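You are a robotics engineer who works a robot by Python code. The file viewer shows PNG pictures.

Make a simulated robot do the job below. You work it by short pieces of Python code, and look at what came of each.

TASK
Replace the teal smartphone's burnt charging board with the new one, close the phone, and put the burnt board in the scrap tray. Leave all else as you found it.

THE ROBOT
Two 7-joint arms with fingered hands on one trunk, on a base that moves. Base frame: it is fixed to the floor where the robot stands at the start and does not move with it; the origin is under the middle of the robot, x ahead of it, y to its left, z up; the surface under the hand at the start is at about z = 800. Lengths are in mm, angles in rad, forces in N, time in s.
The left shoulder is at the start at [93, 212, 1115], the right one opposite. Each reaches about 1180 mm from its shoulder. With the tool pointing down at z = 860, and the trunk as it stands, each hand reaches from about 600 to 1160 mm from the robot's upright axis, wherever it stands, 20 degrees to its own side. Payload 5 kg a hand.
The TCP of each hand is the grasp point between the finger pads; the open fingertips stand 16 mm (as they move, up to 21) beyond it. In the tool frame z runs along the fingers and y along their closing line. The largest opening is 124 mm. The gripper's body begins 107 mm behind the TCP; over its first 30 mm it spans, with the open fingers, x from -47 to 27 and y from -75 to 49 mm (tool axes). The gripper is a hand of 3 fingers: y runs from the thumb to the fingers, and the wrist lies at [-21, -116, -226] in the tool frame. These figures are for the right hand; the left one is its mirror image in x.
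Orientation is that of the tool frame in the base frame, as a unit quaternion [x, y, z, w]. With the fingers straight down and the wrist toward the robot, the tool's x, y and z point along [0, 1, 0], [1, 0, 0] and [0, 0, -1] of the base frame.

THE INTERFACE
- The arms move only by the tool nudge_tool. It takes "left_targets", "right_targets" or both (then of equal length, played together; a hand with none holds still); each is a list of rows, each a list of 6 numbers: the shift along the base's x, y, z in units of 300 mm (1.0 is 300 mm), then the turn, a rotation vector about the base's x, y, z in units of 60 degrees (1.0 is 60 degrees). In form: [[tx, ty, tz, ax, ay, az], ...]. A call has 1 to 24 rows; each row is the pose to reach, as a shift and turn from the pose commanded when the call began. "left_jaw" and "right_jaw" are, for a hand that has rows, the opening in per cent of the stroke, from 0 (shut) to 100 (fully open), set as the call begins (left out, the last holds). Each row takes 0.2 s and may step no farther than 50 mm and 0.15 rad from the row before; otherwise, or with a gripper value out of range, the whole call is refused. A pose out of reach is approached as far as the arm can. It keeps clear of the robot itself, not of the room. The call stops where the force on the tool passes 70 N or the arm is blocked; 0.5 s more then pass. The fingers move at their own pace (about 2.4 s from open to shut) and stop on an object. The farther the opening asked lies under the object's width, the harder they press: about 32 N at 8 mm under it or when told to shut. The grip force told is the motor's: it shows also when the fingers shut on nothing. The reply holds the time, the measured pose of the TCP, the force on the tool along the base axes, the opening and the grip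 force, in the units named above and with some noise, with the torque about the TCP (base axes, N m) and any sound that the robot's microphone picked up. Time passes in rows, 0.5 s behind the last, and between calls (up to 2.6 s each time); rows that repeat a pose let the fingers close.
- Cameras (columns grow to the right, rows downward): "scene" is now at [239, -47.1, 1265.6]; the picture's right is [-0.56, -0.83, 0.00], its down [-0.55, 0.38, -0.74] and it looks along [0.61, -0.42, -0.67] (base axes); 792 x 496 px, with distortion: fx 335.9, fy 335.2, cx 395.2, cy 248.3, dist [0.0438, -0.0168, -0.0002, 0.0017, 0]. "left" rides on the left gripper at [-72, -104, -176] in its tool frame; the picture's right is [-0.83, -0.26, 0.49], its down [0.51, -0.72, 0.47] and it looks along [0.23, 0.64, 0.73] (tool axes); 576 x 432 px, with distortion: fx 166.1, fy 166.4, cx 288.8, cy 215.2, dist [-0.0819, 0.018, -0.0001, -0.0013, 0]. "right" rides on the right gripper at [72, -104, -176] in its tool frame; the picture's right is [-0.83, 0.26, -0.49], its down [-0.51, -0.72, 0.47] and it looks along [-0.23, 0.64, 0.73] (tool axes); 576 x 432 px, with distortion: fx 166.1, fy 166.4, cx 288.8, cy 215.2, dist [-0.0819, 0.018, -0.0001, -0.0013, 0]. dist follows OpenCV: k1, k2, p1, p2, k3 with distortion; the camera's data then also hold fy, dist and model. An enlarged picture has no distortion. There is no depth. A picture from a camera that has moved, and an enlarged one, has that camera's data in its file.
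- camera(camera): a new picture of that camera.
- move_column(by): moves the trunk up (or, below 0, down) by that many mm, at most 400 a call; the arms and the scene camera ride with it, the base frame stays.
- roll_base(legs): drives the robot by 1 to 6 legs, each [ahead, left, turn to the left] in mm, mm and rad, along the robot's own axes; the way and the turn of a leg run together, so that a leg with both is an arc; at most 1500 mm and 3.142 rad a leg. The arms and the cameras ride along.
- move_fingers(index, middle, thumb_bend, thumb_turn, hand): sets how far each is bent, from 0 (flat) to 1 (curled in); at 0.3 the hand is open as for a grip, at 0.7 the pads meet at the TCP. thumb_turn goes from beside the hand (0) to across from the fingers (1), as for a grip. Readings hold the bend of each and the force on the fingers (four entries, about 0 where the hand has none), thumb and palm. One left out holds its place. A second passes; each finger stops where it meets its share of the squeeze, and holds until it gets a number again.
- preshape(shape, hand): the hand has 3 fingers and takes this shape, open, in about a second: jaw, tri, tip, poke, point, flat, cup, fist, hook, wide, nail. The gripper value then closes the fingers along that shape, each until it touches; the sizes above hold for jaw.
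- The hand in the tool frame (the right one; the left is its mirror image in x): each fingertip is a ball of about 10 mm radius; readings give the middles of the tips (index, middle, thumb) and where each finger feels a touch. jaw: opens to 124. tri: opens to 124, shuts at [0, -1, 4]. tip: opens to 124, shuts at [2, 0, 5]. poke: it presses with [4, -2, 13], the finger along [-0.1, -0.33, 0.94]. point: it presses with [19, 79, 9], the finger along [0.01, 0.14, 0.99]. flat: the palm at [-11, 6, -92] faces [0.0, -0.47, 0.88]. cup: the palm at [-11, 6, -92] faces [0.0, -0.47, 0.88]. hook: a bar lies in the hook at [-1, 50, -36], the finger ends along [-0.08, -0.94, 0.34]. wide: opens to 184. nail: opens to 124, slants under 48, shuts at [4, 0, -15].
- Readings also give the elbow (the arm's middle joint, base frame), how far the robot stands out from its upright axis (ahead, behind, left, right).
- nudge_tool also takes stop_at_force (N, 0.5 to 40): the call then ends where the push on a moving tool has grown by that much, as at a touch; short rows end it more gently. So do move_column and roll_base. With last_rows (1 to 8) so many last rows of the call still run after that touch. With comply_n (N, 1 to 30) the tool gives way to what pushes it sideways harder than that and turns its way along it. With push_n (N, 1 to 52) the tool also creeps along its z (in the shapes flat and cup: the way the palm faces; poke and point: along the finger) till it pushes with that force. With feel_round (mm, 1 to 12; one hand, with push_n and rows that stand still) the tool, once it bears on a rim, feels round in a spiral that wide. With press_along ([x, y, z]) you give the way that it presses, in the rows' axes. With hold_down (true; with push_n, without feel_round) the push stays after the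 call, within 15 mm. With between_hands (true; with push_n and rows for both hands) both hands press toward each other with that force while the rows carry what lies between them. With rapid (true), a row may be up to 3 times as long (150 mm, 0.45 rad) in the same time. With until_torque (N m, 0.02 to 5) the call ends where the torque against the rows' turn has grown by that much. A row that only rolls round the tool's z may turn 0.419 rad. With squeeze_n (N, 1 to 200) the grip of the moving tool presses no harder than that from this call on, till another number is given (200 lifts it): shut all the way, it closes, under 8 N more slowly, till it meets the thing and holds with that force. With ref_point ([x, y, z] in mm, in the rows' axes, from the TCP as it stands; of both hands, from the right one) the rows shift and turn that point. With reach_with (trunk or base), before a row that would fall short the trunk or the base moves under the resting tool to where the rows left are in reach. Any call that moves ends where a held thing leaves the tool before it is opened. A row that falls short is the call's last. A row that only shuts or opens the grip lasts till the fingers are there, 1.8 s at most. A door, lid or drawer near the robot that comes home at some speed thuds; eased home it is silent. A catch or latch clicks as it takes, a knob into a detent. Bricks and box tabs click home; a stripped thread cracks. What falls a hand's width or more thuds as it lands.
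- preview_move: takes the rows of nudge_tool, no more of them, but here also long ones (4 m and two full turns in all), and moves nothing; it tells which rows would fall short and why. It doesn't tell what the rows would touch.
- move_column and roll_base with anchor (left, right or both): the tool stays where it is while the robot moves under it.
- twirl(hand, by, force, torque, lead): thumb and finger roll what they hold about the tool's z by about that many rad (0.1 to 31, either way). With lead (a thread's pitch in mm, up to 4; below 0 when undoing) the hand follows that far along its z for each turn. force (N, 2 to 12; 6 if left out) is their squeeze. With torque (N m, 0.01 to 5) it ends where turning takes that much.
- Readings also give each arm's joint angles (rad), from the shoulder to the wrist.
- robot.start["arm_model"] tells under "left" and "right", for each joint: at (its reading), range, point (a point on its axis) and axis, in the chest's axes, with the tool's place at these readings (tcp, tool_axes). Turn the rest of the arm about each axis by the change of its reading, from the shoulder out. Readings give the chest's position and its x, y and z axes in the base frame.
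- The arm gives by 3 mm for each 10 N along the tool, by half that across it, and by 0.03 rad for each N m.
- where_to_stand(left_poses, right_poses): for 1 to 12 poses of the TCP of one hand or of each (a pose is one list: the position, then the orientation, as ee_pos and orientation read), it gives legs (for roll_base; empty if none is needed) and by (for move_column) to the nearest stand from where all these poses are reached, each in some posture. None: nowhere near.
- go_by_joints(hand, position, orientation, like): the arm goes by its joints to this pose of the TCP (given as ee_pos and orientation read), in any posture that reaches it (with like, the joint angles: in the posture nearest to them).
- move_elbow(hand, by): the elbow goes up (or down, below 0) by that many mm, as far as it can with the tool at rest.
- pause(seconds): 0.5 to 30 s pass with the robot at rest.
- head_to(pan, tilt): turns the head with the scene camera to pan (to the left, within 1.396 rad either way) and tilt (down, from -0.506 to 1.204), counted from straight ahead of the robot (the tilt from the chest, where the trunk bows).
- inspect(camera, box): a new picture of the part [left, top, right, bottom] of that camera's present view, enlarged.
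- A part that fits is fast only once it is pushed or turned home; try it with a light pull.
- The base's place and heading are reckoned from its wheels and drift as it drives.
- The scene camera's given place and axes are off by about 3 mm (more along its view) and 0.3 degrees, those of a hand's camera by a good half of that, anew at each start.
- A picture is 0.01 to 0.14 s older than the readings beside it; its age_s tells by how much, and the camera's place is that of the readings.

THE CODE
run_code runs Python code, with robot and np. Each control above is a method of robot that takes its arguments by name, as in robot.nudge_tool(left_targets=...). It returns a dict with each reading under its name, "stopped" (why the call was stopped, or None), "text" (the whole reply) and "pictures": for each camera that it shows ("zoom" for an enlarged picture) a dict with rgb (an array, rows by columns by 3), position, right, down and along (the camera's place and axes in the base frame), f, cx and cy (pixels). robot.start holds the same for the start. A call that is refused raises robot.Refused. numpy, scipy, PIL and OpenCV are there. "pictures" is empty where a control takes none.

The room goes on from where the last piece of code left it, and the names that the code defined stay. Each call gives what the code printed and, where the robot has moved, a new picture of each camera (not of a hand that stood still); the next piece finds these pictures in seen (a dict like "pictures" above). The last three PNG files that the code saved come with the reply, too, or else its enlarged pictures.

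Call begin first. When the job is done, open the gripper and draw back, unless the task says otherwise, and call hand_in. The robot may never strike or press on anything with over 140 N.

Request:
begin()

```text
The code runs in /workdir/runs/start0.
time: 0.0
left_ee_pos: [657.0, 186.1, 1021.2]
left_orientation: [0.708, 0.706, 0.0, -0.001]
left_wrist_force: [-0.2, 0.0, 1.2]
left_ft_torque: [0.03, -0.01, -0.01]
left_gripper_width: 123.6
left_grasp_force: 0.1
left_shape: jaw
left_bend: [0.3, 0.3, 0.3, 0.97]
left_finger forces: [0.1, 0.0, 0.0, 0.0, 0.0, 0.0]
left_fingertips: [[-9.8, 71.0, 4.1], [16.2, 71.1, 5.3], [0.3, -72.1, 2.5]]
left_joint angles: [1.632, 0.728, -0.552, 2.243, 0.922, -2.011, 0.922]
left_elbow: [426.0, 516.7, 949.8]
right_ee_pos: [592.5, -359.4, 1032.2]
right_orientation: [0.708, 0.707, 0.0, 0.0]
right_wrist_force: [0.1, 0.1, -0.4]
right_ft_torque: [-0.06, 0.02, -0.01]
right_gripper_width: 123.5
right_grasp_force: 0.0
right_shape: jaw
right_bend: [0.3, 0.3, 0.3, 0.97]
right_finger forces: [0.0, 0.1, 0.1, 0.1, 0.1, 0.1]
right_fingertips: [[8.5, 70.8, 3.6], [-16.2, 71.7, 5.1], [0.2, -72.6, 1.9]]
right_joint angles: [0.543, 1.873, 0.288, 2.299, 1.445, -1.089, 0.906]
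right_elbow: [139.7, -665.2, 1266.5]
trunk travel left (down, up): [-305.0, 259.0]
robot x, y, heading: [3.0, 0.1, -0.001]
stands out: [752.0, 293.0, 609.0, 759.0]
chest position: [77.3, -0.2, 1126.0]
chest axes: [[0.8216, 0.0, -0.5701], [0.0, 1.0, 0.0], [0.5701, 0.0, 0.8216]]
head pan, tilt: [-0.599, 0.737]
at 0 s; pictures: scene, right, left
```

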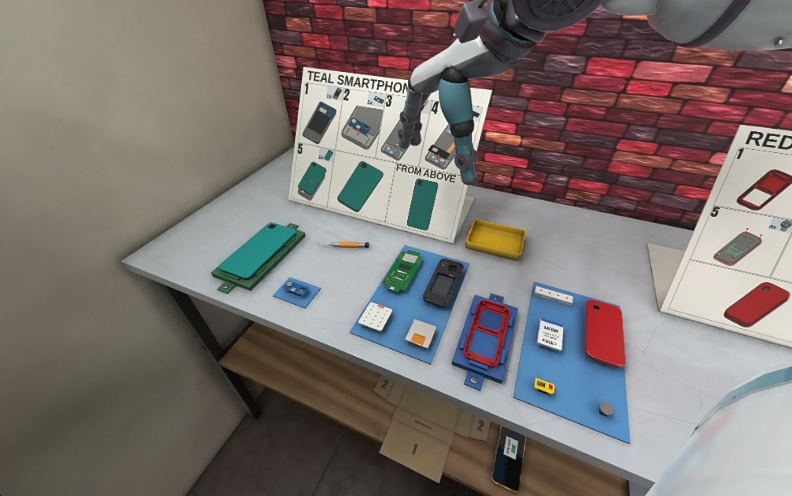

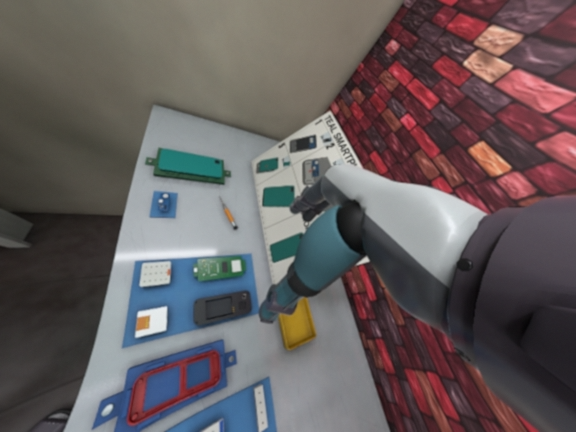

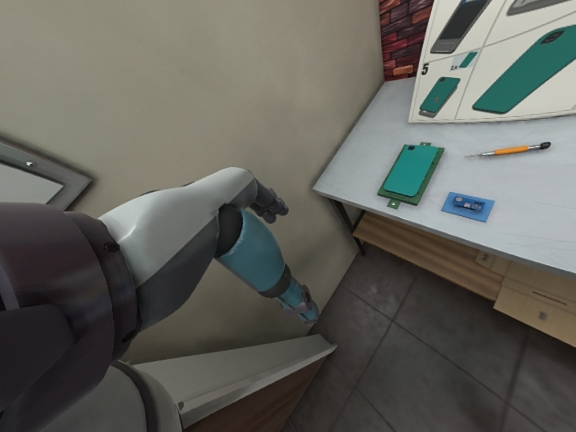

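```python
print(robot.start.keys())
from PIL import Image
def save(p,name):
    Image.fromarray(p['rgb']).save(name)
a=robot.inspect(camera='scene',box=[280,60,500,245]); print(a['text']); print({k:v for k,v in a['pictures']['zoom'].items() if k!='rgb'}, a['pictures']['zoom']['rgb'].shape)
b=robot.inspect(camera='scene',box=[200,200,380,320])
c=robot.inspect(camera='left',box=[370,120,560,240])
```

```text
dict_keys(['stopped', 'text', 'time', 'left_ee_pos', 'left_orientation', 'left_wrist_force', 'left_ft_torque', 'left_gripper_width', 'left_grasp_force', 'left_shape', 'left_bend', 'left_finger forces', 'left_fingertips', 'left_joint angles', 'left_elbow', 'right_ee_pos', 'right_orientation', 'right_wrist_force', 'right_ft_torque', 'right_gripper_width', 'right_grasp_force', 'right_shape', 'right_bend', 'right_finger forces', 'right_fingertips', 'right_joint angles', 'right_elbow', 'trunk travel left (down, up)', 'robot x, y, heading', 'stands out', 'chest position', 'chest axes', 'head pan, tilt', 'pictures', 'arm_model'])
2.72 times; it has an f, cx and cy of its own
{'position': array([ 239. ,  -47.1, 1265.6]), 'right': array([-0.5641, -0.8257,  0.    ]), 'down': array([-0.5542,  0.3786, -0.7413]), 'along': array([ 0.6121, -0.4182, -0.6712]), 'f': 913.8, 'cx': 410.4, 'cy': 507.0, 'age_s': 0.025} (498, 792, 3)
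at 0 s; pictures: 002_zoom.png, 003_zoom.png, 004_zoom.png
```

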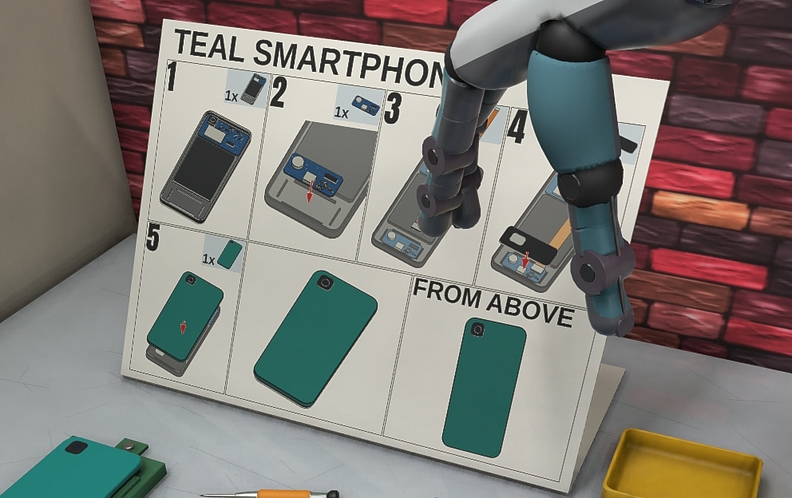

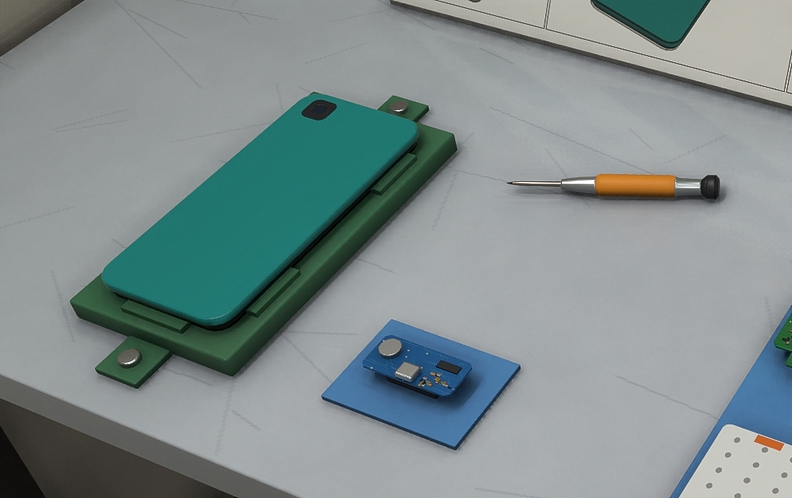

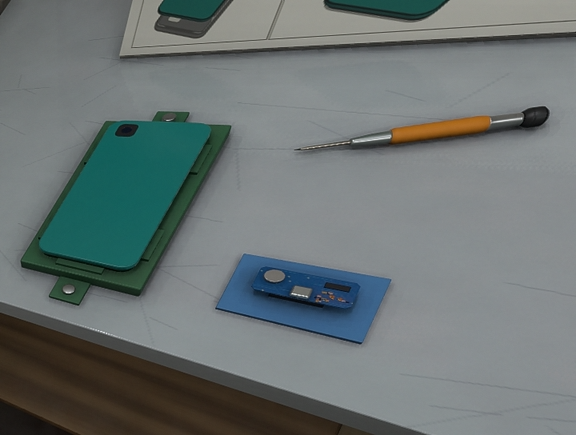

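```python
import cv2, json
from scipy.spatial.transform import Rotation as Rot
np.set_printoptions(precision=2,suppress=True,linewidth=150)
S=robot.start['pictures']
print({k:v for k,v in S['scene'].items() if k!='rgb'})
print({k:v for k,v in S['right'].items() if k!='rgb'})
def ray(p,u,v):
    fx=p['f']; fy=p.get('fy',fx)
    if p.get('dist') is not None:
        K=np.array([[fx,0,p['cx']],[0,fy,p['cy']],[0,0,1.]])
        x,y=cv2.undistortPointsIter(np.array([[[u,v]]],float),K,np.array(p['dist'],float),None,None,(3,100,1e-10))[0,0]
    else:
        x=(u-p['cx'])/fx; y=(v-p['cy'])/fy
    d=x*np.array(p['right'])+y*np.array(p['down'])+np.array(p['along'])
    return np.array(p['position'],float),d/np.linalg.norm(d)
def onz(p,u,v,z):
    o,d=ray(p,u,v); return o+d*(z-o[2])/d[2]
def proj(p,X):
    d=np.array(X,float)-p['position']
    c=np.array([d@p['right'],d@p['down'],d@p['along']])
    fx=p['f']; fy=p.get('fy',fx)
    if p.get('dist') is not None:
        K=np.array([[fx,0,p['cx']],[0,fy,p['cy']],[0,0,1.]])
        return cv2.projectPoints(c[None],np.zeros(3),np.zeros(3),K,np.array(p['dist'],float))[0][0,0]
    return np.array([p['cx']+fx*c[0]/c[2],p['cy']+fy*c[1]/c[2]])
def tri(*obs):
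    A=np.zeros((3,3));b=np.zeros(3);R=[]
    for p,u,v in obs:
        o,d=ray(p,u,v);M=np.eye(3)-np.outer(d,d);A+=M;b+=M@o;R.append((o,M))
    X=np.linalg.solve(A,b)
    return X,[round(float(np.linalg.norm(M@(X-o))),2) for o,M in R]
zb=b['pictures']['zoom']; zc=c['pictures']['zoom']
print('bolt1',tri((zb,128,356),(zc,68,289)))
print('bolt2',tri((zb,398,105),(zc,170,117)))
print('coin',tri((zb,389,346),(zc,274,274)))
print('tip',tri((zb,508,182),(zc,294,150)))
print('mat',tri((zb,456,447),(zc,363,342)))
for n,uv in dict(corner=(122,262),front=(640,479),tray=(495,238),cardL=(289,200),cardR=(453,243),back=(640,212),backL=(290,152)).items():
    print(n,onz(S['scene'],*uv,800))
print(robot.start['arm_model'])
```

```text
{'position': array([ 239. ,  -47.1, 1265.6]), 'right': array([-0.56, -0.83,  0.  ]), 'down': array([-0.55,  0.38, -0.74]), 'along': array([ 0.61, -0.42, -0.67]), 'f': 335.9, 'cx': 395.2, 'cy': 248.3, 'fy': 335.2, 'dist': array([ 0.04, -0.02, -0.  ,  0.  ,  0.  ]), 'model': 'radial', 'age_s': 0.025}
{'position': array([ 488.9, -286.6, 1209.1]), 'right': array([ 0.26, -0.83,  0.49]), 'down': array([-0.72, -0.51, -0.47]), 'along': array([ 0.64, -0.23, -0.73]), 'f': 166.1, 'cx': 288.8, 'cy': 215.2, 'fy': 166.4, 'dist': array([-0.08,  0.02, -0.  , -0.  ,  0.  ]), 'model': 'radial', 'age_s': 0.041}
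bolt1 (array([757.19, -22.24, 796.35]), [0.76, 0.76])
bolt2 (array([ 860.82, -190.14,  798.64]), [0.96, 0.96])
coin (array([ 685.22, -119.48,  809.84]), [0.48, 0.48])
tip (array([ 769.57, -212.68,  798.03]), [0.74, 0.74])
mat (array([ 626.88, -123.29,  797.53]), [0.04, 0.04])
corner [930.31 123.81 800.  ]
front [ 176.12 -345.66  800.  ]
tray [ 570.9  -530.84  800.  ]
cardL [ 955.65 -222.14  800.  ]
cardR [ 608.93 -446.65  800.  ]
back [ 449.99 -869.82  800.  ]
backL [1197.37 -319.66  800.  ]
{'left': {'at': [1.63223, 0.72867, -0.55152, 2.2424, 0.92153, -2.0101, 0.92084], 'range': [[-1.15192, 2.96706], [-0.40143, 2.56563], [-2.56563, 2.56563], [0.03491, 2.51327], [-2.86234, 2.86234], [-2.00713, 2.00713], [-3.00197, 3.00197]], 'point': [[20.0, 127.9, 0.0], [20.0, 211.7, 0.0], [126.9, 307.3, 6.6], [386.9, 516.2, 53.2], [381.7, 424.4, 166.3], [312.1, 208.1, 362.7], [364.4, 208.1, 345.4]], 'axis': [[0.0, -1.0, 0.0], [-0.0613, 0.0, 0.9981], [-0.7447, -0.6658, -0.0458], [0.5982, -0.6355, -0.4882], [0.2317, 0.7203, -0.6538], [-0.2494, -0.6057, -0.7556], [-0.9495, -0.0003, 0.3136]], 'slides': [False, False, False, False, False, False, False], 'tcp': [535.8, 186.8, 243.3], 'tool_axes': [[-0.0005, 1.0, -0.0005], [0.8219, 0.0007, 0.5696], [0.5696, -0.0001, -0.8219]]}, 'right': {'at': [0.5421, 1.87274, 0.28728, 2.29773, 1.44531, -1.08839, 0.90652], 'range': [[-1.15192, 2.96706], [-0.40143, 2.56563], [-2.56563, 2.56563], [0.03491, 2.51327], [-2.86234, 2.86234], [-2.00713, 2.00713], [-3.00197, 3.00197]], 'point': [[20.0, -128.0, 0.0], [20.0, -211.7, 0.0], [-2.0, -348.8, 36.6], [-28.9, -665.5, 147.9], [69.7, -590.5, 224.9], [253.3, -381.1, 337.1], [305.5, -381.1, 319.9]], 'axis': [[0.0, -1.0, 0.0], [-0.8566, 0.0, -0.5159], [-0.1534, -0.9548, 0.2547], [-0.7152, 0.2852, 0.6382], [0.6115,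 0.6975, 0.3736], [0.2464, -0.6165, 0.7478], [0.9498, 0.0, -0.3129]], 'slides': [False, False, False, False, False, False, False], 'tcp': [477.0, -359.7, 217.9], 'tool_axes': [[0.0, 1.0, 0.0], [0.8215, 0.0, 0.5702], [0.5702, 0.0, -0.8215]]}}
at 0 s; pictures: none, as the robot has not moved
```

```python
ST={'r':robot.start}
def upd(r):
    ST['r']=r; return r
def brief(r,h):
    s=f"t={r['time']:.1f} stop={r['stopped']} {h} pos={np.array(r[h+'_ee_pos'])} q={np.round(r[h+'_orientation'],3).tolist()} F={np.array(r[h+'_wrist_force'])} T={np.array(r[h+'_ft_torque'])} w={r[h+'_gripper_width']} g={r[h+'_grasp_force']} ff={r[h+'_finger forces']}"
    print(s)
    for l in r['text'].split('\n'):
        k=l.split(':')[0]
        if k not in r and l.strip(): print('   |',l)
rows=[[0,-i*30/300,i*10/300,0,0,0] for i in range(1,7)]
print(robot.preview_move(right_targets=rows)['text'])
r=upd(robot.nudge_tool(right_targets=rows)); brief(r,'right')
print(r['text'])
a=robot.inspect(camera='scene',box=[290,70,400,170])
a=robot.inspect(camera='scene',box=[375,85,495,180])
a=robot.inspect(camera='scene',box=[280,60,500,245])
```

```text
every row is in reach
right fingertips at the last pose, as now bent (base frame): [[664.0, -531.0, 1089.0], [665.0, -556.0, 1088.0], [521.0, -540.0, 1091.0]]
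t=1.9 stop=None right pos=[ 593.7 -539.6 1091.8] q=[0.708, 0.707, 0.0, 0.0] F=[ 0.3 -0.3  0.1] T=[-0.01  0.01  0.  ] w=123.7 g=0.0 ff=[0.0, 0.0, 0.1, 0.0, 0.0, 0.0]
time: 1.9
left_ee_pos: [657.0, 186.5, 1021.1]
left_orientation: [0.707, 0.707, 0.0, -0.001]
left_wrist_force: [0.5, 1.2, -0.6]
left_ft_torque: [-0.03, -0.02, -0.02]
left_gripper_width: 123.6
left_grasp_force: 0.0
left_shape: jaw
left_bend: [0.3, 0.3, 0.3, 0.97]
left_finger forces: [0.0, 0.1, 0.0, 0.0, 0.1, 0.0]
left_fingertips: [[-9.8, 71.0, 4.1], [16.2, 71.1, 5.3], [0.3, -72.1, 2.5]]
left_joint angles: [1.632, 0.73, -0.552, 2.243, 0.922, -2.011, 0.922]
left_elbow: [426.0, 516.7, 949.8]
right_ee_pos: [593.7, -539.6, 1091.8]
right_orientation: [0.708, 0.707, 0.0, 0.0]
right_wrist_force: [0.3, -0.3, 0.1]
right_ft_torque: [-0.01, 0.01, 0.0]
right_gripper_width: 123.7
right_grasp_force: 0.0
right_shape: jaw
right_bend: [0.3, 0.3, 0.3, 0.97]
right_finger forces: [0.0, 0.0, 0.1, 0.0, 0.0, 0.0]
right_fingertips: [[8.5, 70.8, 3.6], [-16.2, 71.7, 5.1], [0.2, -72.6, 1.9]]
right_joint angles: [0.867, 1.395, 0.356, 1.997, 1.408, -1.607, 0.36]
right_elbow: [144.3, -686.3, 1054.9]
right joints allow a turn about the tool's z of: [2.967, -1.745]
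trunk travel left (down, up): [-305.0, 259.0]
robot x, y, heading: [3.0, 0.1, -0.001]
stands out: [752.0, 293.0, 609.0, 767.0]
chest position: [77.3, 0.2, 1126.0]
chest axes: [[0.8216, -0.0001, -0.5701], [0.0, 1.0, -0.0003], [0.5701, 0.0003, 0.8216]]
head pan, tilt: [-0.599, 0.737]
at 2 s; pictures: scene, right, 007_zoom.png, 008_zoom.png, 009_zoom.png
```

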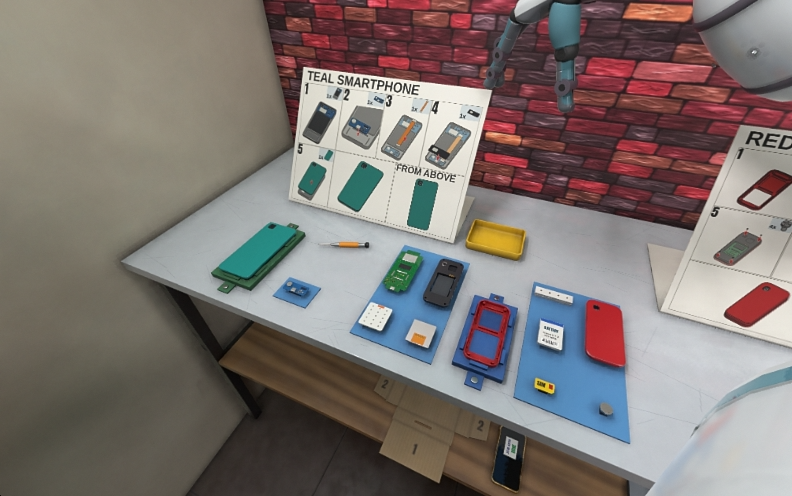

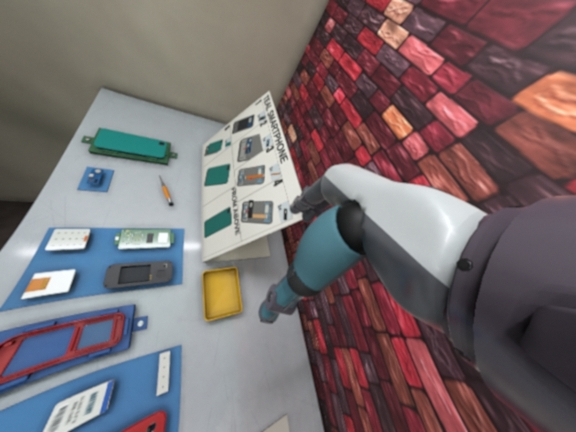

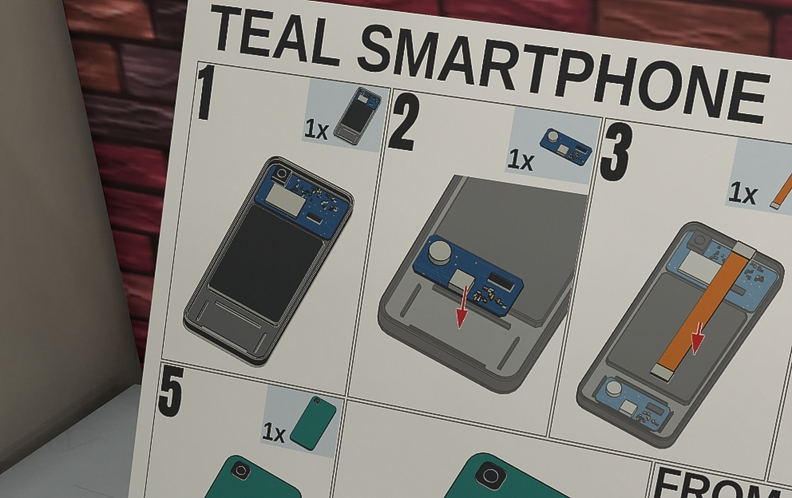

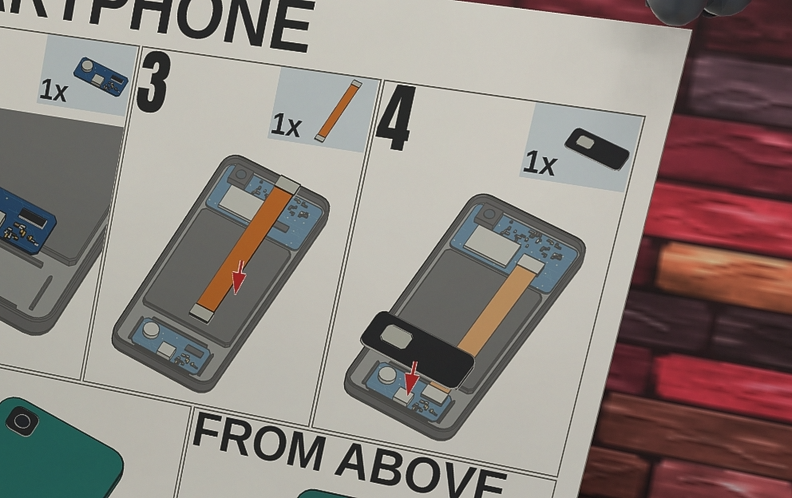

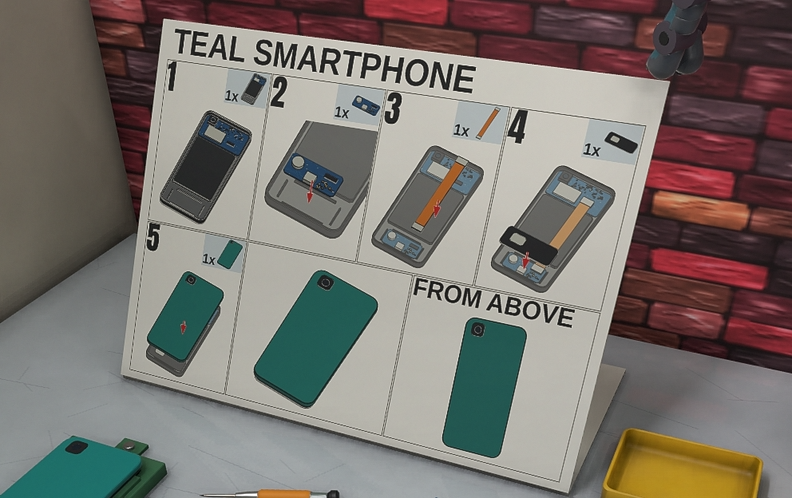

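```python
sc=seen['scene']; rc=seen['right']
print('card TL',tri((sc,303,68),(rc,269,93)))
print('card TR',tri((sc,492,89),(rc,303,199)))
print('card BR',tri((sc,453,243),(rc,203,261)))
print('card BL',tri((sc,289,200),(rc,203,145)))
print('corner',tri((sc,122,262),(rc,102,89)))
print('tray',tri((sc,495,238),(rc,223,293)))
TH=np.deg2rad(-58.3)
O=np.array([809.,-106.,0]); U=np.array([np.cos(TH),np.sin(TH),0]); V=np.array([-np.sin(TH),np.cos(TH),0]); Z=np.array([0,0,1.])
def W(u,v,z): return O+u*U+v*V+z*Z
def B(X): d=np.array(X,float)-O; return np.array([d@U,d@V,d[2]])
R0=np.array([[0,1,0],[1,0,0],[0,0,-1.]]).T
def Ryaw(deg): return Rot.from_euler('z',deg,degrees=True).as_matrix()@R0
def pose(h,r=None):
    r=r or ST['r']; return np.array(r[h+'_ee_pos'],float),Rot.from_quat(r[h+'_orientation']).as_matrix()
def mkrows(dp,rv,step=30,astep=0.12,n=None,hold=0,ease=True):
    dp=np.array(dp,float); rv=np.array(rv,float)
    if n is None: n=max(1,int(np.ceil(max(np.linalg.norm(dp)/step,np.linalg.norm(rv)/astep))))
    rows=[list(dp*i/n/300)+list(rv*i/n/(np.pi/3)) for i in range(1,n+1)]
    return rows+[rows[-1]]*hold
def delta(h,P,Rm):
    p,Rc=pose(h); return np.array(P,float)-p,Rot.from_matrix(Rm@Rc.T).as_rotvec()
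def rel(h,dp,rv=(0,0,0),step=30,astep=0.12,n=None,hold=0,jaw=None,quiet=False,**kw):
    k={h+'_targets':mkrows(dp,rv,step,astep,n,hold)}
    if jaw is not None: k[h+'_jaw']=jaw
    r=upd(robot.nudge_tool(**k,**kw))
    if not quiet: brief(r,h); print('   bench',B(r[h+'_ee_pos']),'elbow',B(r[h+'_elbow']))
    return r
def goto(h,P,Rm,**kw):
    dp,rv=delta(h,P,Rm); return rel(h,dp,rv,**kw)
def prev(h,P,Rm):
    dp,rv=delta(h,P,Rm); print(robot.preview_move(**{h+'_targets':mkrows(dp,rv,40,0.14)})['text'])
for n,X in dict(rhand=ST['r']['right_ee_pos'],relb=ST['r']['right_elbow'],lhand=ST['r']['left_ee_pos'],lelb=ST['r']['left_elbow'],rob=[0,0,0]).items(): print(n,B(X))
print('redcard', B(onz(sc,661,313,800)))
prev('right',W(-20,-20,1000),Ryaw(31.7))
prev('right',W(-50,0,830),Ryaw(31.7))
prev('left',W(-50,0,830),Ryaw(31.7))
prev('left',W(-50,0,830),Ryaw(-58.3))
prev('right',W(-50,0,830),Ryaw(-58.3))
```

```text
card TL (array([1042.98, -345.28, 1059.28]), [4.06, 4.06])
card TR (array([ 681.17, -543.97, 1080.6 ]), [16.36, 16.36])
card BR (array([ 610.06, -443.13,  802.96]), [3.22, 3.22])
card BL (array([ 959.12, -219.54,  805.83]), [7.06, 7.06])
corner (array([939.24, 127.06, 799.82]), [5.07, 5.07])
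tray (array([ 564.46, -522.67,  808.17]), [0.84, 0.84])
rhand [ 255.78 -411.02 1091.8 ]
relb [ 144.44 -870.47 1054.9 ]
lhand [-328.73   24.38 1021.1 ]
lelb [-731.06    1.35  949.8 ]
rob [-515.29 -632.61    0.  ]
redcard [ 152.83 -715.74  800.  ]
every row is in reach
right fingertips at the last pose, as now bent (base frame): [[837.0, -55.0, 997.0], [851.0, -75.0, 996.0], [720.0, -138.0, 999.0]]
every row is in reach
right fingertips at the last pose, as now bent (base frame): [[838.0, -19.0, 827.0], [852.0, -39.0, 826.0], [721.0, -102.0, 829.0]]
every row is in reach
left fingertips at the last pose, as now bent (base frame): [[847.0, -33.0, 825.0], [834.0, -12.0, 824.0], [720.0, -101.0, 827.0]]
every row is in reach
left fingertips at the last pose, as now bent (base frame): [[811.0, -128.0, 825.0], [833.0, -115.0, 824.0], [744.0, -2.0, 827.0]]
every row is in reach
right fingertips at the last pose, as now bent (base frame): [[827.0, -119.0, 827.0], [806.0, -133.0, 826.0], [744.0, -2.0, 829.0]]
at 2 s; pictures: scene
```

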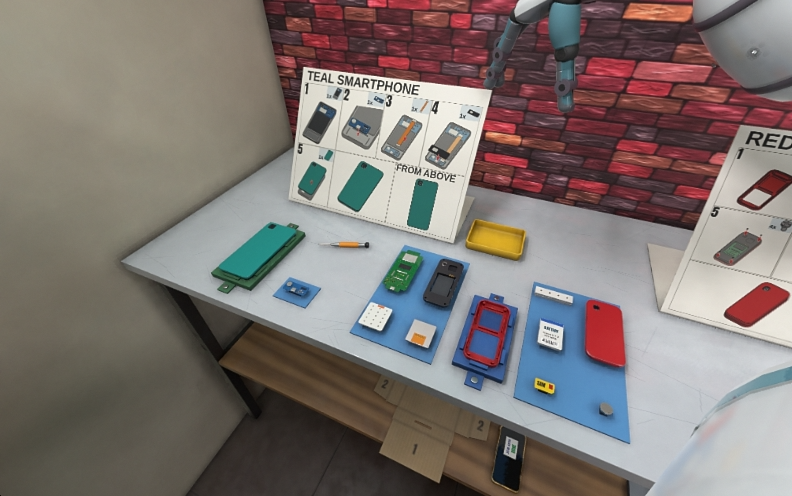

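```python
r=goto('right',W(80,-400,1100),Ryaw(0))
r=goto('right',W(-10,-120,1000),Ryaw(31.7))
r=upd(robot.preshape(shape='nail',hand='right')); brief(r,'right'); print(r['right_fingertips'],r['right_bend'])
r=upd(robot.head_to(pan=-0.25,tilt=0.75))
```

```text
t=4.0 stop=None right pos=[ 509.  -384.6 1101.8] q=[0.708, 0.707, 0.0, 0.0] F=[ 0.6 -0.8  0.7] T=[-0.01 -0.02  0.01] w=123.7 g=0.0 ff=[0.0, 0.1, 0.0, 0.0, 0.0, 0.1]
   bench [  79.39 -401.64 1101.8 ] elbow [ 139.17 -884.72 1114.6 ]
t=7.3 stop=None right pos=[ 702.  -160.6 1001.3] q=[0.488, 0.873, 0.0, -0.002] F=[-0.7  0.3 -0.1] T=[ 0.01  0.   -0.03] w=123.7 g=0.0 ff=[0.0, 0.0, 0.1, 0.1, 0.1, 0.0]
   bench [  -9.77 -119.73 1001.3 ] elbow [ 114.53 -638.2  1382.  ]
t=8.2 stop=None right pos=[ 702.1 -160.5 1001.3] q=[0.488, 0.873, 0.0, -0.002] F=[ 0.4 -0.1 -0.4] T=[-0.04  0.02 -0.01] w=115.9 g=0.1 ff=[0.0, 0.1, 0.1, 0.0, 0.1, 0.0]
[[1.3, 70.7, 3.1], [-13.1, -3.9, -55.0], [0.2, -72.6, 1.9]] [0.31, 0.92, 0.3, 0.97]
at 10 s; pictures: scene, right
```

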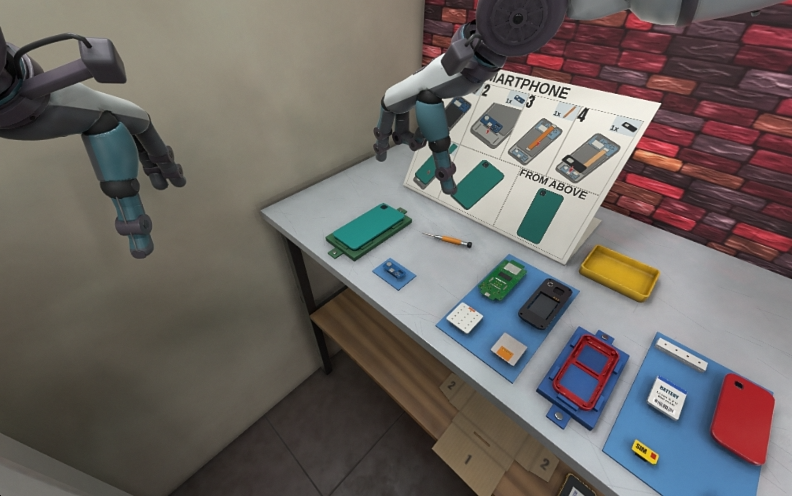

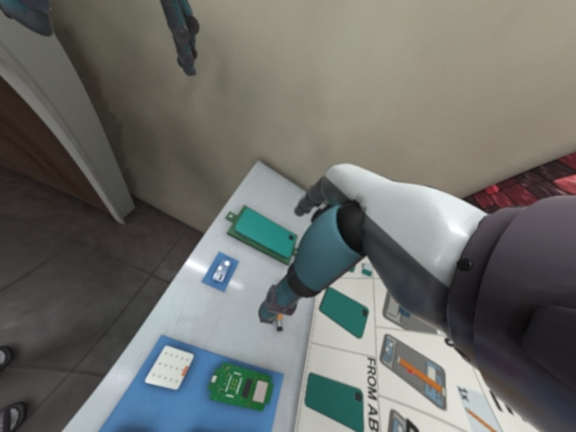

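```python
def zoom(cam,X,half=None,mm=None):
    p=robot.camera(camera=cam)['pictures'][cam]
    uv=proj(p,X); H,Wd=p['rgb'].shape[:2]
    if mm is not None: half=mm*p['f']/((np.array(X)-p['position'])@p['along'])
    hw=max(half,Wd/12); hh=hw*H/Wd
    cx=np.clip(uv[0],hw,Wd-hw); cy=np.clip(uv[1],hh,H-hh)
    return robot.inspect(camera=cam,box=[int(round(cx-hw)),int(round(cy-hh)),int(round(cx+hw)),int(round(cy+hh))])['pictures']['zoom']
r=goto('right',W(0,-10,890),Ryaw(31.7))
z1=zoom('right',W(0,0,815),mm=120)
z2=zoom('scene',W(0,0,815),mm=100)
z3=zoom('right',W(-50,-105,808),mm=50)
```

```text
t=13.6 stop=None right pos=[ 803.1 -111.5  889.5] q=[0.485, 0.875, -0.002, 0.001] F=[-0.6  0.6  0.4] T=[-0.03  0.01  0.02] w=115.9 g=0.1 ff=[0.1, 0.0, 0.0, 0.0, 0.0, 0.1]
   bench [  1.58  -7.91 889.5 ] elbow [ 141.29 -519.32 1275.  ]
at 16 s; pictures: scene, right, 024_zoom.png, 026_zoom.png, 028_zoom.png
```

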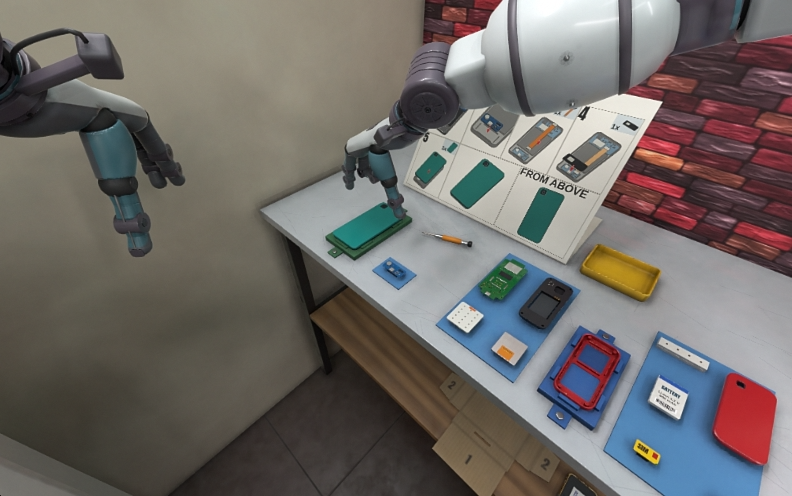

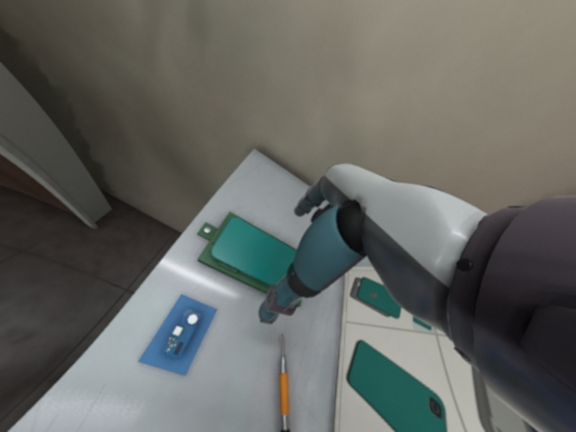

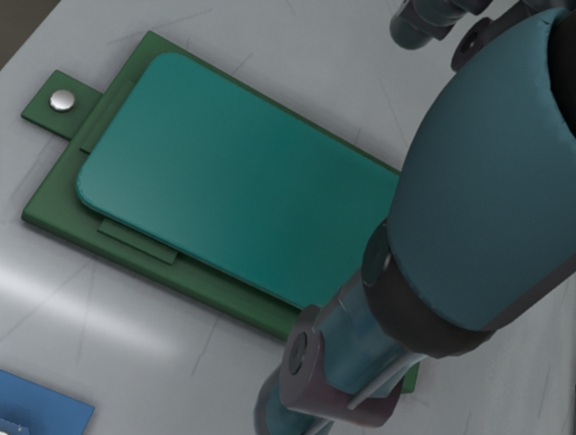

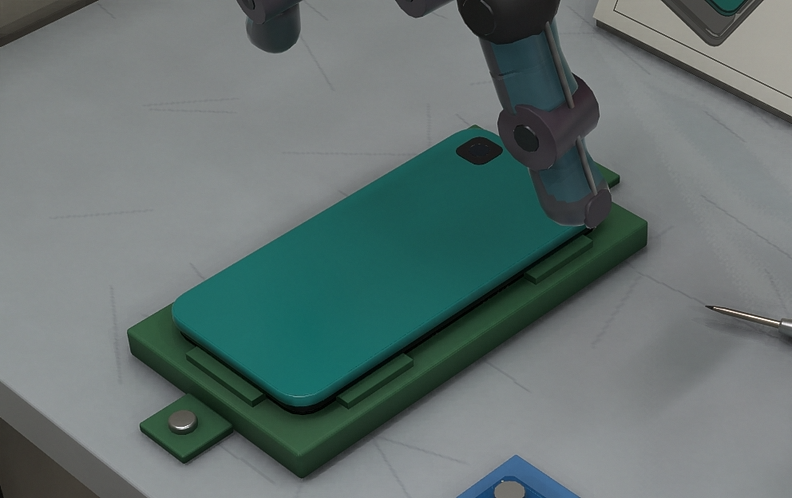

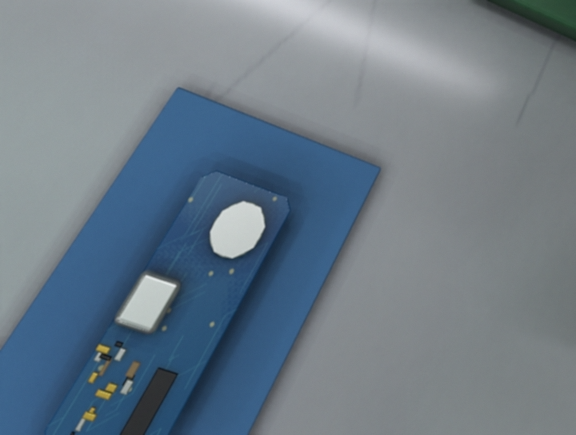

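```python
r=upd(robot.head_to(pan=0.6,tilt=0.6)); pL=robot.camera(camera='scene')['pictures']['scene']; save(pL,'lookL.png')
r=upd(robot.head_to(pan=-0.25,tilt=0.75))
def ortho(p,u0,u1,v0,v1,z,res=0.1,grid=10,name=None):
    # picture: u up, v left
    us=np.arange(u1,u0,-res); vs=np.arange(v1,v0,-res)
    vv,uu=np.meshgrid(vs,us)
    X=O+uu[...,None]*U+vv[...,None]*V+z*Z
    d=X-p['position']; c=np.stack([d@p['right'],d@p['down'],d@p['along']],-1)
    x=c[...,0]/c[...,2]; y=c[...,1]/c[...,2]
    if p.get('dist') is not None:
        k1,k2,p1,p2,k3=p['dist']; r2=x*x+y*y; f=1+k1*r2+k2*r2*r2+k3*r2**3
        x,y=x*f+2*p1*x*y+p2*(r2+2*x*x), y*f+p1*(r2+2*y*y)+2*p2*x*y
    im=cv2.remap(p['rgb'],(p['cx']+p['f']*x).astype(np.float32),(p['cy']+p.get('fy',p['f'])*y).astype(np.float32),cv2.INTER_CUBIC)
    im=np.ascontiguousarray(im)
    if grid:
        ov=im.copy()
        for u in np.arange(np.ceil(u0/grid)*grid,u1,grid):
            yy=int(round((u1-u)/res)); cv2.line(ov,(0,yy),(im.shape[1],yy),(255,255,0),1)
        for v in np.arange(np.ceil(v0/grid)*grid,v1,grid):
            xx=int(round((v1-v)/res)); cv2.line(ov,(xx,0),(xx,im.shape[0]),(255,255,0),1)
        im=cv2.addWeighted(im,0.75,ov,0.25,0)
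        for u in np.arange(np.ceil(u0/grid)*grid,u1,grid):
            cv2.putText(im,f'{u:g}',(2,int(round((u1-u)/res))-2),0,0.4,(255,255,0),1)
        for v in np.arange(np.ceil(v0/grid)*grid,v1,grid):
            cv2.putText(im,f'{v:g}',(int(round((v1-v)/res))+2,12),0,0.4,(255,255,0),1)
    if name: Image.fromarray(im).save(name)
    return im
prev('left',W(-240,100,780),Ryaw(-15))
```

```text
every row is in reach
left fingertips at the last pose, as now bent (base frame): [[834.0, 124.0, 777.0], [840.0, 148.0, 776.0], [698.0, 169.0, 779.0]]
at 22 s; pictures: scene, lookL.png
```

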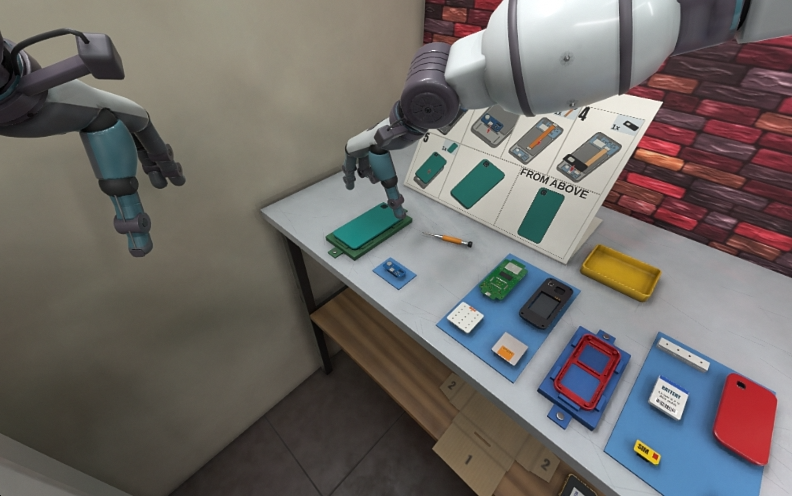

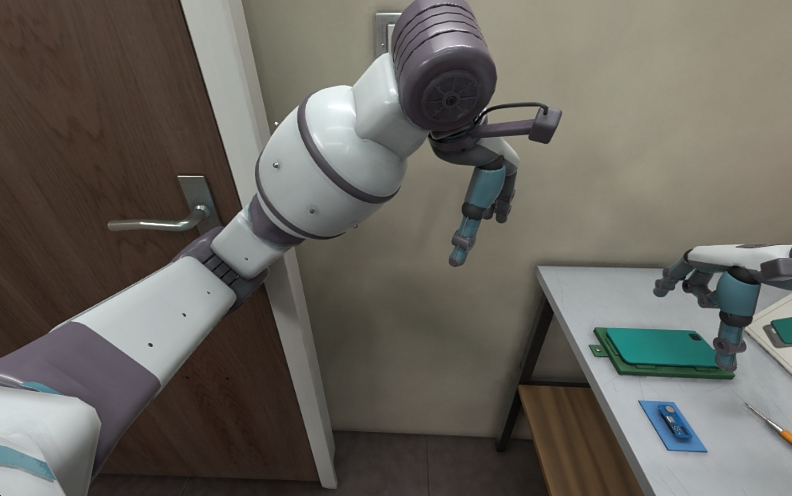

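```python
CAL={'right':[],'left':[],'scene':[]}
FE=dict(bolt1=np.array([757.2,-22.2,797.]),bolt2=np.array([860.8,-190.1,798.]),coin=np.array([685.2,-119.5,809.]))
r=goto('right',W(0,-150,950),Ryaw(31.7))
r=goto('left',W(-250,60,900),Ryaw(-15))
r=goto('left',W(-240,60,790),Ryaw(-15))
z1=zoom('left',W(-50,0,812),mm=70)
z2=zoom('left',W(-50,-112,805),mm=45)
```

```text
t=25.5 stop=None right pos=[ 679.1 -187.   951.6] q=[0.487, 0.873, 0.003, 0.001] F=[-0.5  0.9 -0.2] T=[ 0.   -0.04  0.02] w=115.9 g=0.1 ff=[0.0, 0.1, 0.1, 0.1, 0.1, 0.1]
   bench [   0.66 -153.08  951.6 ] elbow [ 164.79 -676.52 1283.4 ]
t=27.2 stop=None left pos=[728.7 140.2 900.2] q=[0.793, 0.609, -0.001, 0.002] F=[ 0.   1.1 -0.3] T=[0.03 0.03 0.01] w=123.6 g=0.0 ff=[0.1, 0.1, 0.1, 0.1, 0.1, 0.1]
   bench [-251.67   61.05  900.2 ] elbow [-745.52  -13.69  924.9 ]
t=28.8 stop=None left pos=[733.2 127.4 788.7] q=[0.793, 0.609, 0.003, -0.001] F=[-0.2  0.5  0.4] T=[-0.01 -0.01  0.01] w=123.6 g=0.1 ff=[0.0, 0.1, 0.0, 0.1, 0.0, 0.1]
   bench [-238.41   58.15  788.7 ] elbow [-757.37  -37.64  876.8 ]
at 30 s; pictures: scene, right, left, 039_zoom.png, 041_zoom.png
```

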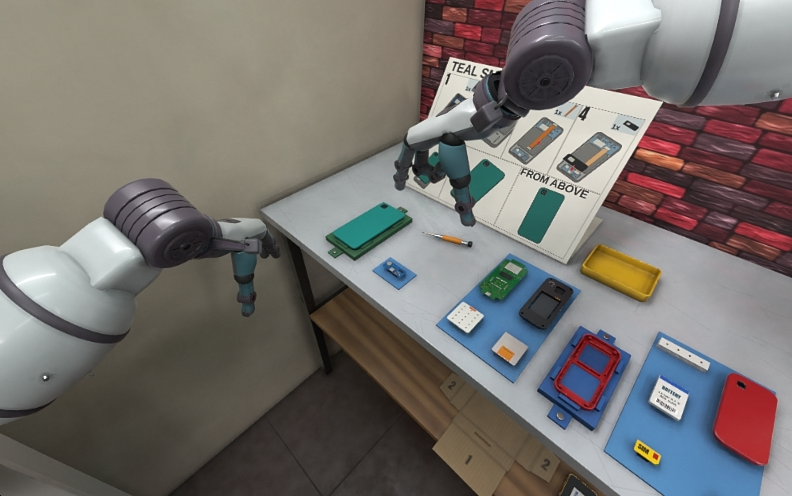

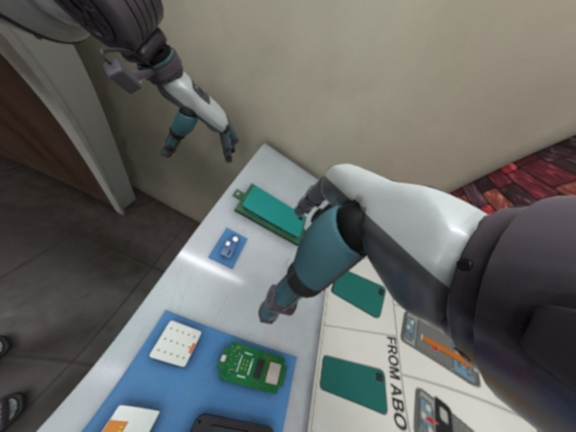

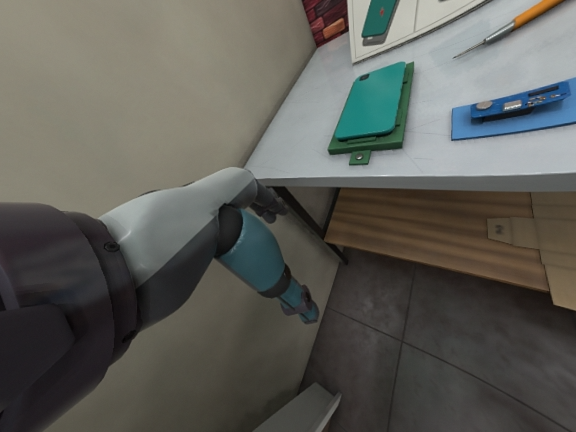

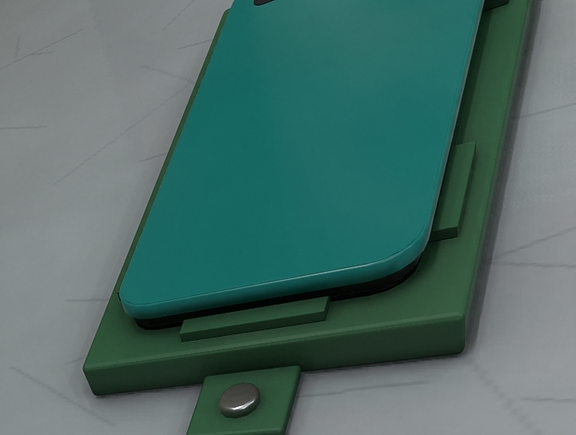

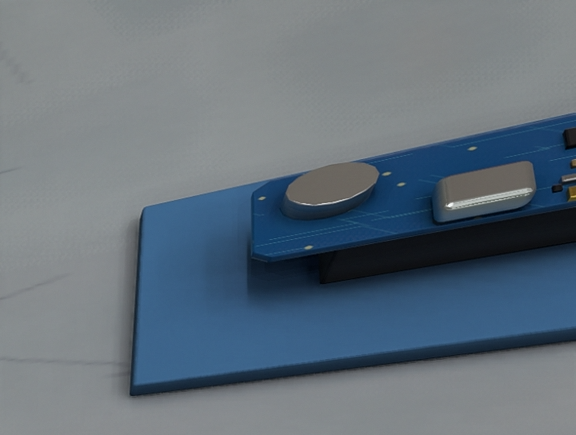

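```python
zs=zoom('scene',W(0,-60,805),mm=150)
ortho(zs,-130,130,-220,70,805,res=0.33,grid=20,name='o1.png')
zr=zoom('right',W(-50,-115,805),mm=60)
ortho(zr,-90,-10,-165,-65,805,res=0.12,grid=10,name='o2.png')
zl=zoom('left',W(-50,-115,805),mm=90)
ortho(zl,-90,-10,-165,-65,805,res=0.12,grid=10,name='o3.png')
```

```text
at 35 s; pictures: o1.png, o2.png, o3.png
```

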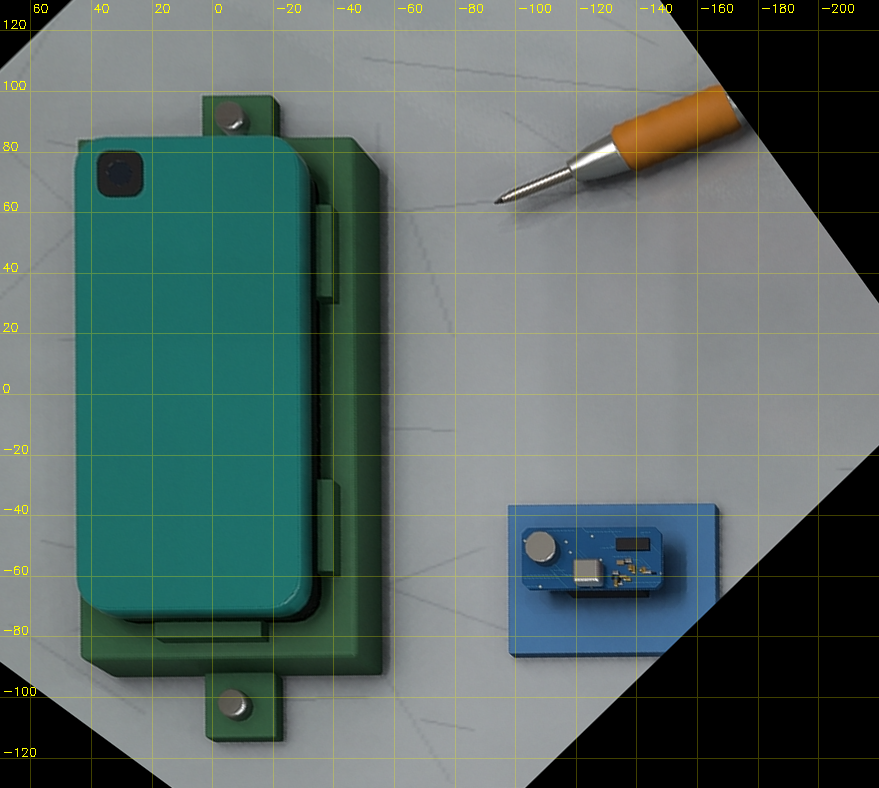

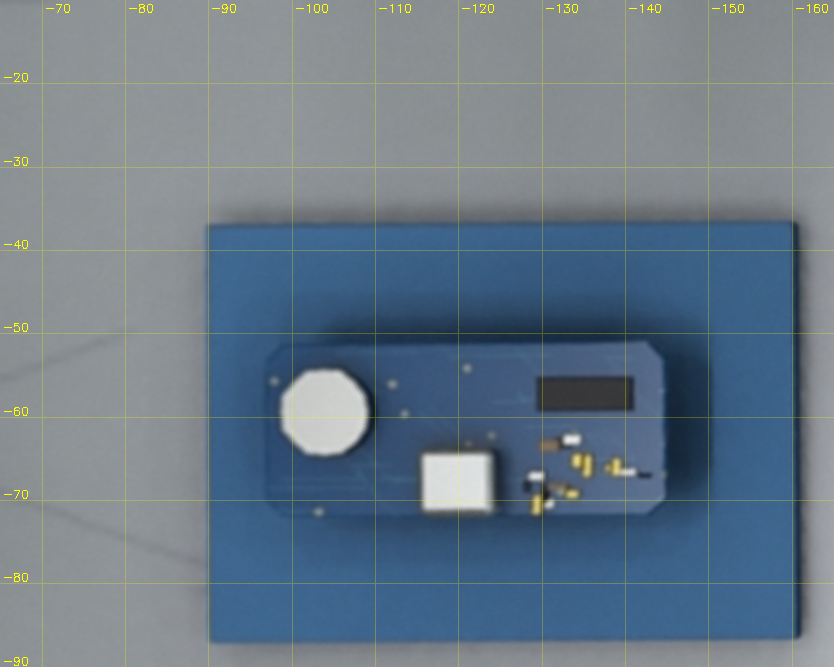

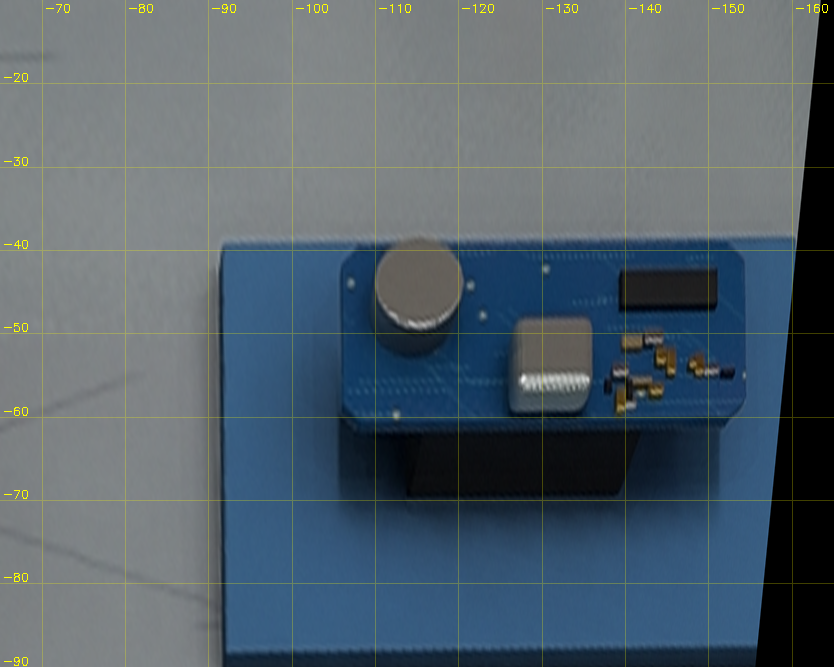

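```python
FE=dict(mat=(W(-62,-125,801),60),cam=(W(64,18,818),25),bolt1=(W(-103,-4,803),25),bolt2=(W(92,-4,803),25))
def zoomp(cam,p,X,mm):
    uv=proj(p,X); H,Wd=p['rgb'].shape[:2]
    dep=(np.array(X)-p['position'])@p['along']
    if dep<30 or not(5<uv[0]<Wd-5 and 5<uv[1]<H-5): return None
    dist=np.linalg.norm(np.array(X)-p['position'])
    half=mm*p['f']/dep*(dist/dep)
    hw=min(max(half,Wd/12),Wd/2); hh=hw*H/Wd
    cx=np.clip(uv[0],hw,Wd-hw); cy=np.clip(uv[1],hh,H-hh)
    return robot.inspect(camera=cam,box=[int(round(cx-hw)),int(round(cy-hh)),int(round(cx+hw)),int(round(cy+hh))])['pictures']['zoom']
def collect(cam):
    p=robot.camera(camera=cam)['pictures'][cam]
    d={n:zoomp(cam,p,X,mm) for n,(X,mm) in FE.items()}
    CAL[cam].append(d); return d
collect('left'); collect('scene')
for P,yaw in [(W(20,-60,890),31.7),(W(90,20,920),31.7),(W(30,-120,900),55),(W(-20,-60,880),0),(W(0,-120,900),-30),(W(40,-140,900),-58),(W(60,-40,930),-40)]:
    r=goto('right',P,Ryaw(yaw),hold=1)
    collect('right')
def sheet(cam,name):
    rows=[]
    for d in CAL[cam]:
        row=[]
        for n,(X,mm) in FE.items():
            b_=B(X); hw=50 if n=='mat' else 15
            row.append(ortho(d[n],b_[0]-hw,b_[0]+hw,b_[1]-hw,b_[1]+hw,b_[2],res=hw/75,grid=0)[:150,:150] if d[n] is not None else np.zeros((150,150,3),np.uint8))
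        rows.append(np.vstack(row))
    Image.fromarray(np.hstack(rows)).save(name)
sheet('right','cr.png')
```

```text
t=41.7 stop=None right pos=[ 768.6 -151.7  888.4] q=[0.488, 0.873, -0.001, 0.0] F=[-0.1  0.3 -0.2] T=[0.02 0.   0.03] w=115.9 g=0.1 ff=[0.0, 0.0, 0.1, 0.0, 0.0, 0.0]
   bench [ 17.65 -58.39 888.4 ] elbow [ 156.7  -568.21 1273.9 ]
t=44.8 stop=None right pos=[ 874.1 -172.7  920.4] q=[0.487, 0.873, 0.0, 0.0] F=[-0.5 -0.4 -0.1] T=[-0.03 -0.02  0.01] w=115.5 g=0.0 ff=[0.0, 0.0, 0.1, 0.0, 0.1, 0.1]
   bench [ 90.96  20.34 920.4 ] elbow [ 146.94 -520.46 1259.1 ]
t=48.4 stop=None right pos=[ 722.4 -194.   900.4] q=[0.302, 0.953, 0.002, 0.001] F=[-0.6  0.4 -0.6] T=[-0.01 -0.02  0.01] w=115.5 g=0.1 ff=[0.0, 0.0, 0.0, 0.0, 0.0, 0.1]
   bench [  29.37 -119.92  900.4 ] elbow [ 179.74 -638.62 1223.3 ]
t=52.9 stop=None right pos=[ 746.8 -120.3  881. ] q=[0.704, 0.71, 0.002, 0.001] F=[ 0.2 -0.9 -0.3] T=[-0.04 -0.02  0.01] w=115.5 g=0.1 ff=[0.0, 0.0, 0.0, 0.1, 0.1, 0.0]
   bench [-20.52 -60.43 881.  ] elbow [ 144.38 -524.4  1276.  ]
t=56.1 stop=None right pos=[ 707.1 -169.2  898.3] q=[0.867, 0.499, -0.004, -0.002] F=[ 0.1  0.6 -0.1] T=[0.03 0.   0.02] w=115.5 g=0.1 ff=[0.0, 0.1, 0.1, 0.0, 0.0, 0.1]
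   bench [   0.23 -119.91  898.3 ] elbow [ 141.59 -533.49 1289.8 ]
t=59.2 stop=None right pos=[ 709.2 -213.5  900.5] q=[0.962, 0.275, 0.001, -0.003] F=[ 0.1 -0.7  0. ] T=[ 0.   -0.02  0.02] w=115.5 g=0.1 ff=[0.0, 0.1, 0.0, 0.1, 0.0, 0.0]
   bench [  39.02 -141.4   900.5 ] elbow [ 143.55 -521.19 1271.7 ]
t=62.3 stop=None right pos=[ 805.2 -178.   928.3] q=[0.906, 0.423, 0.002, 0.003] F=[-0.5  0.7 -0.6] T=[-0.02  0.01  0.01] w=115.5 g=0.1 ff=[0.0, 0.1, 0.0, 0.0, 0.0, 0.0]
   bench [ 59.26 -41.07 928.3 ] elbow [ 134.15 -487.88 1262.3 ]
at 64 s; pictures: scene, right, cr.png
```

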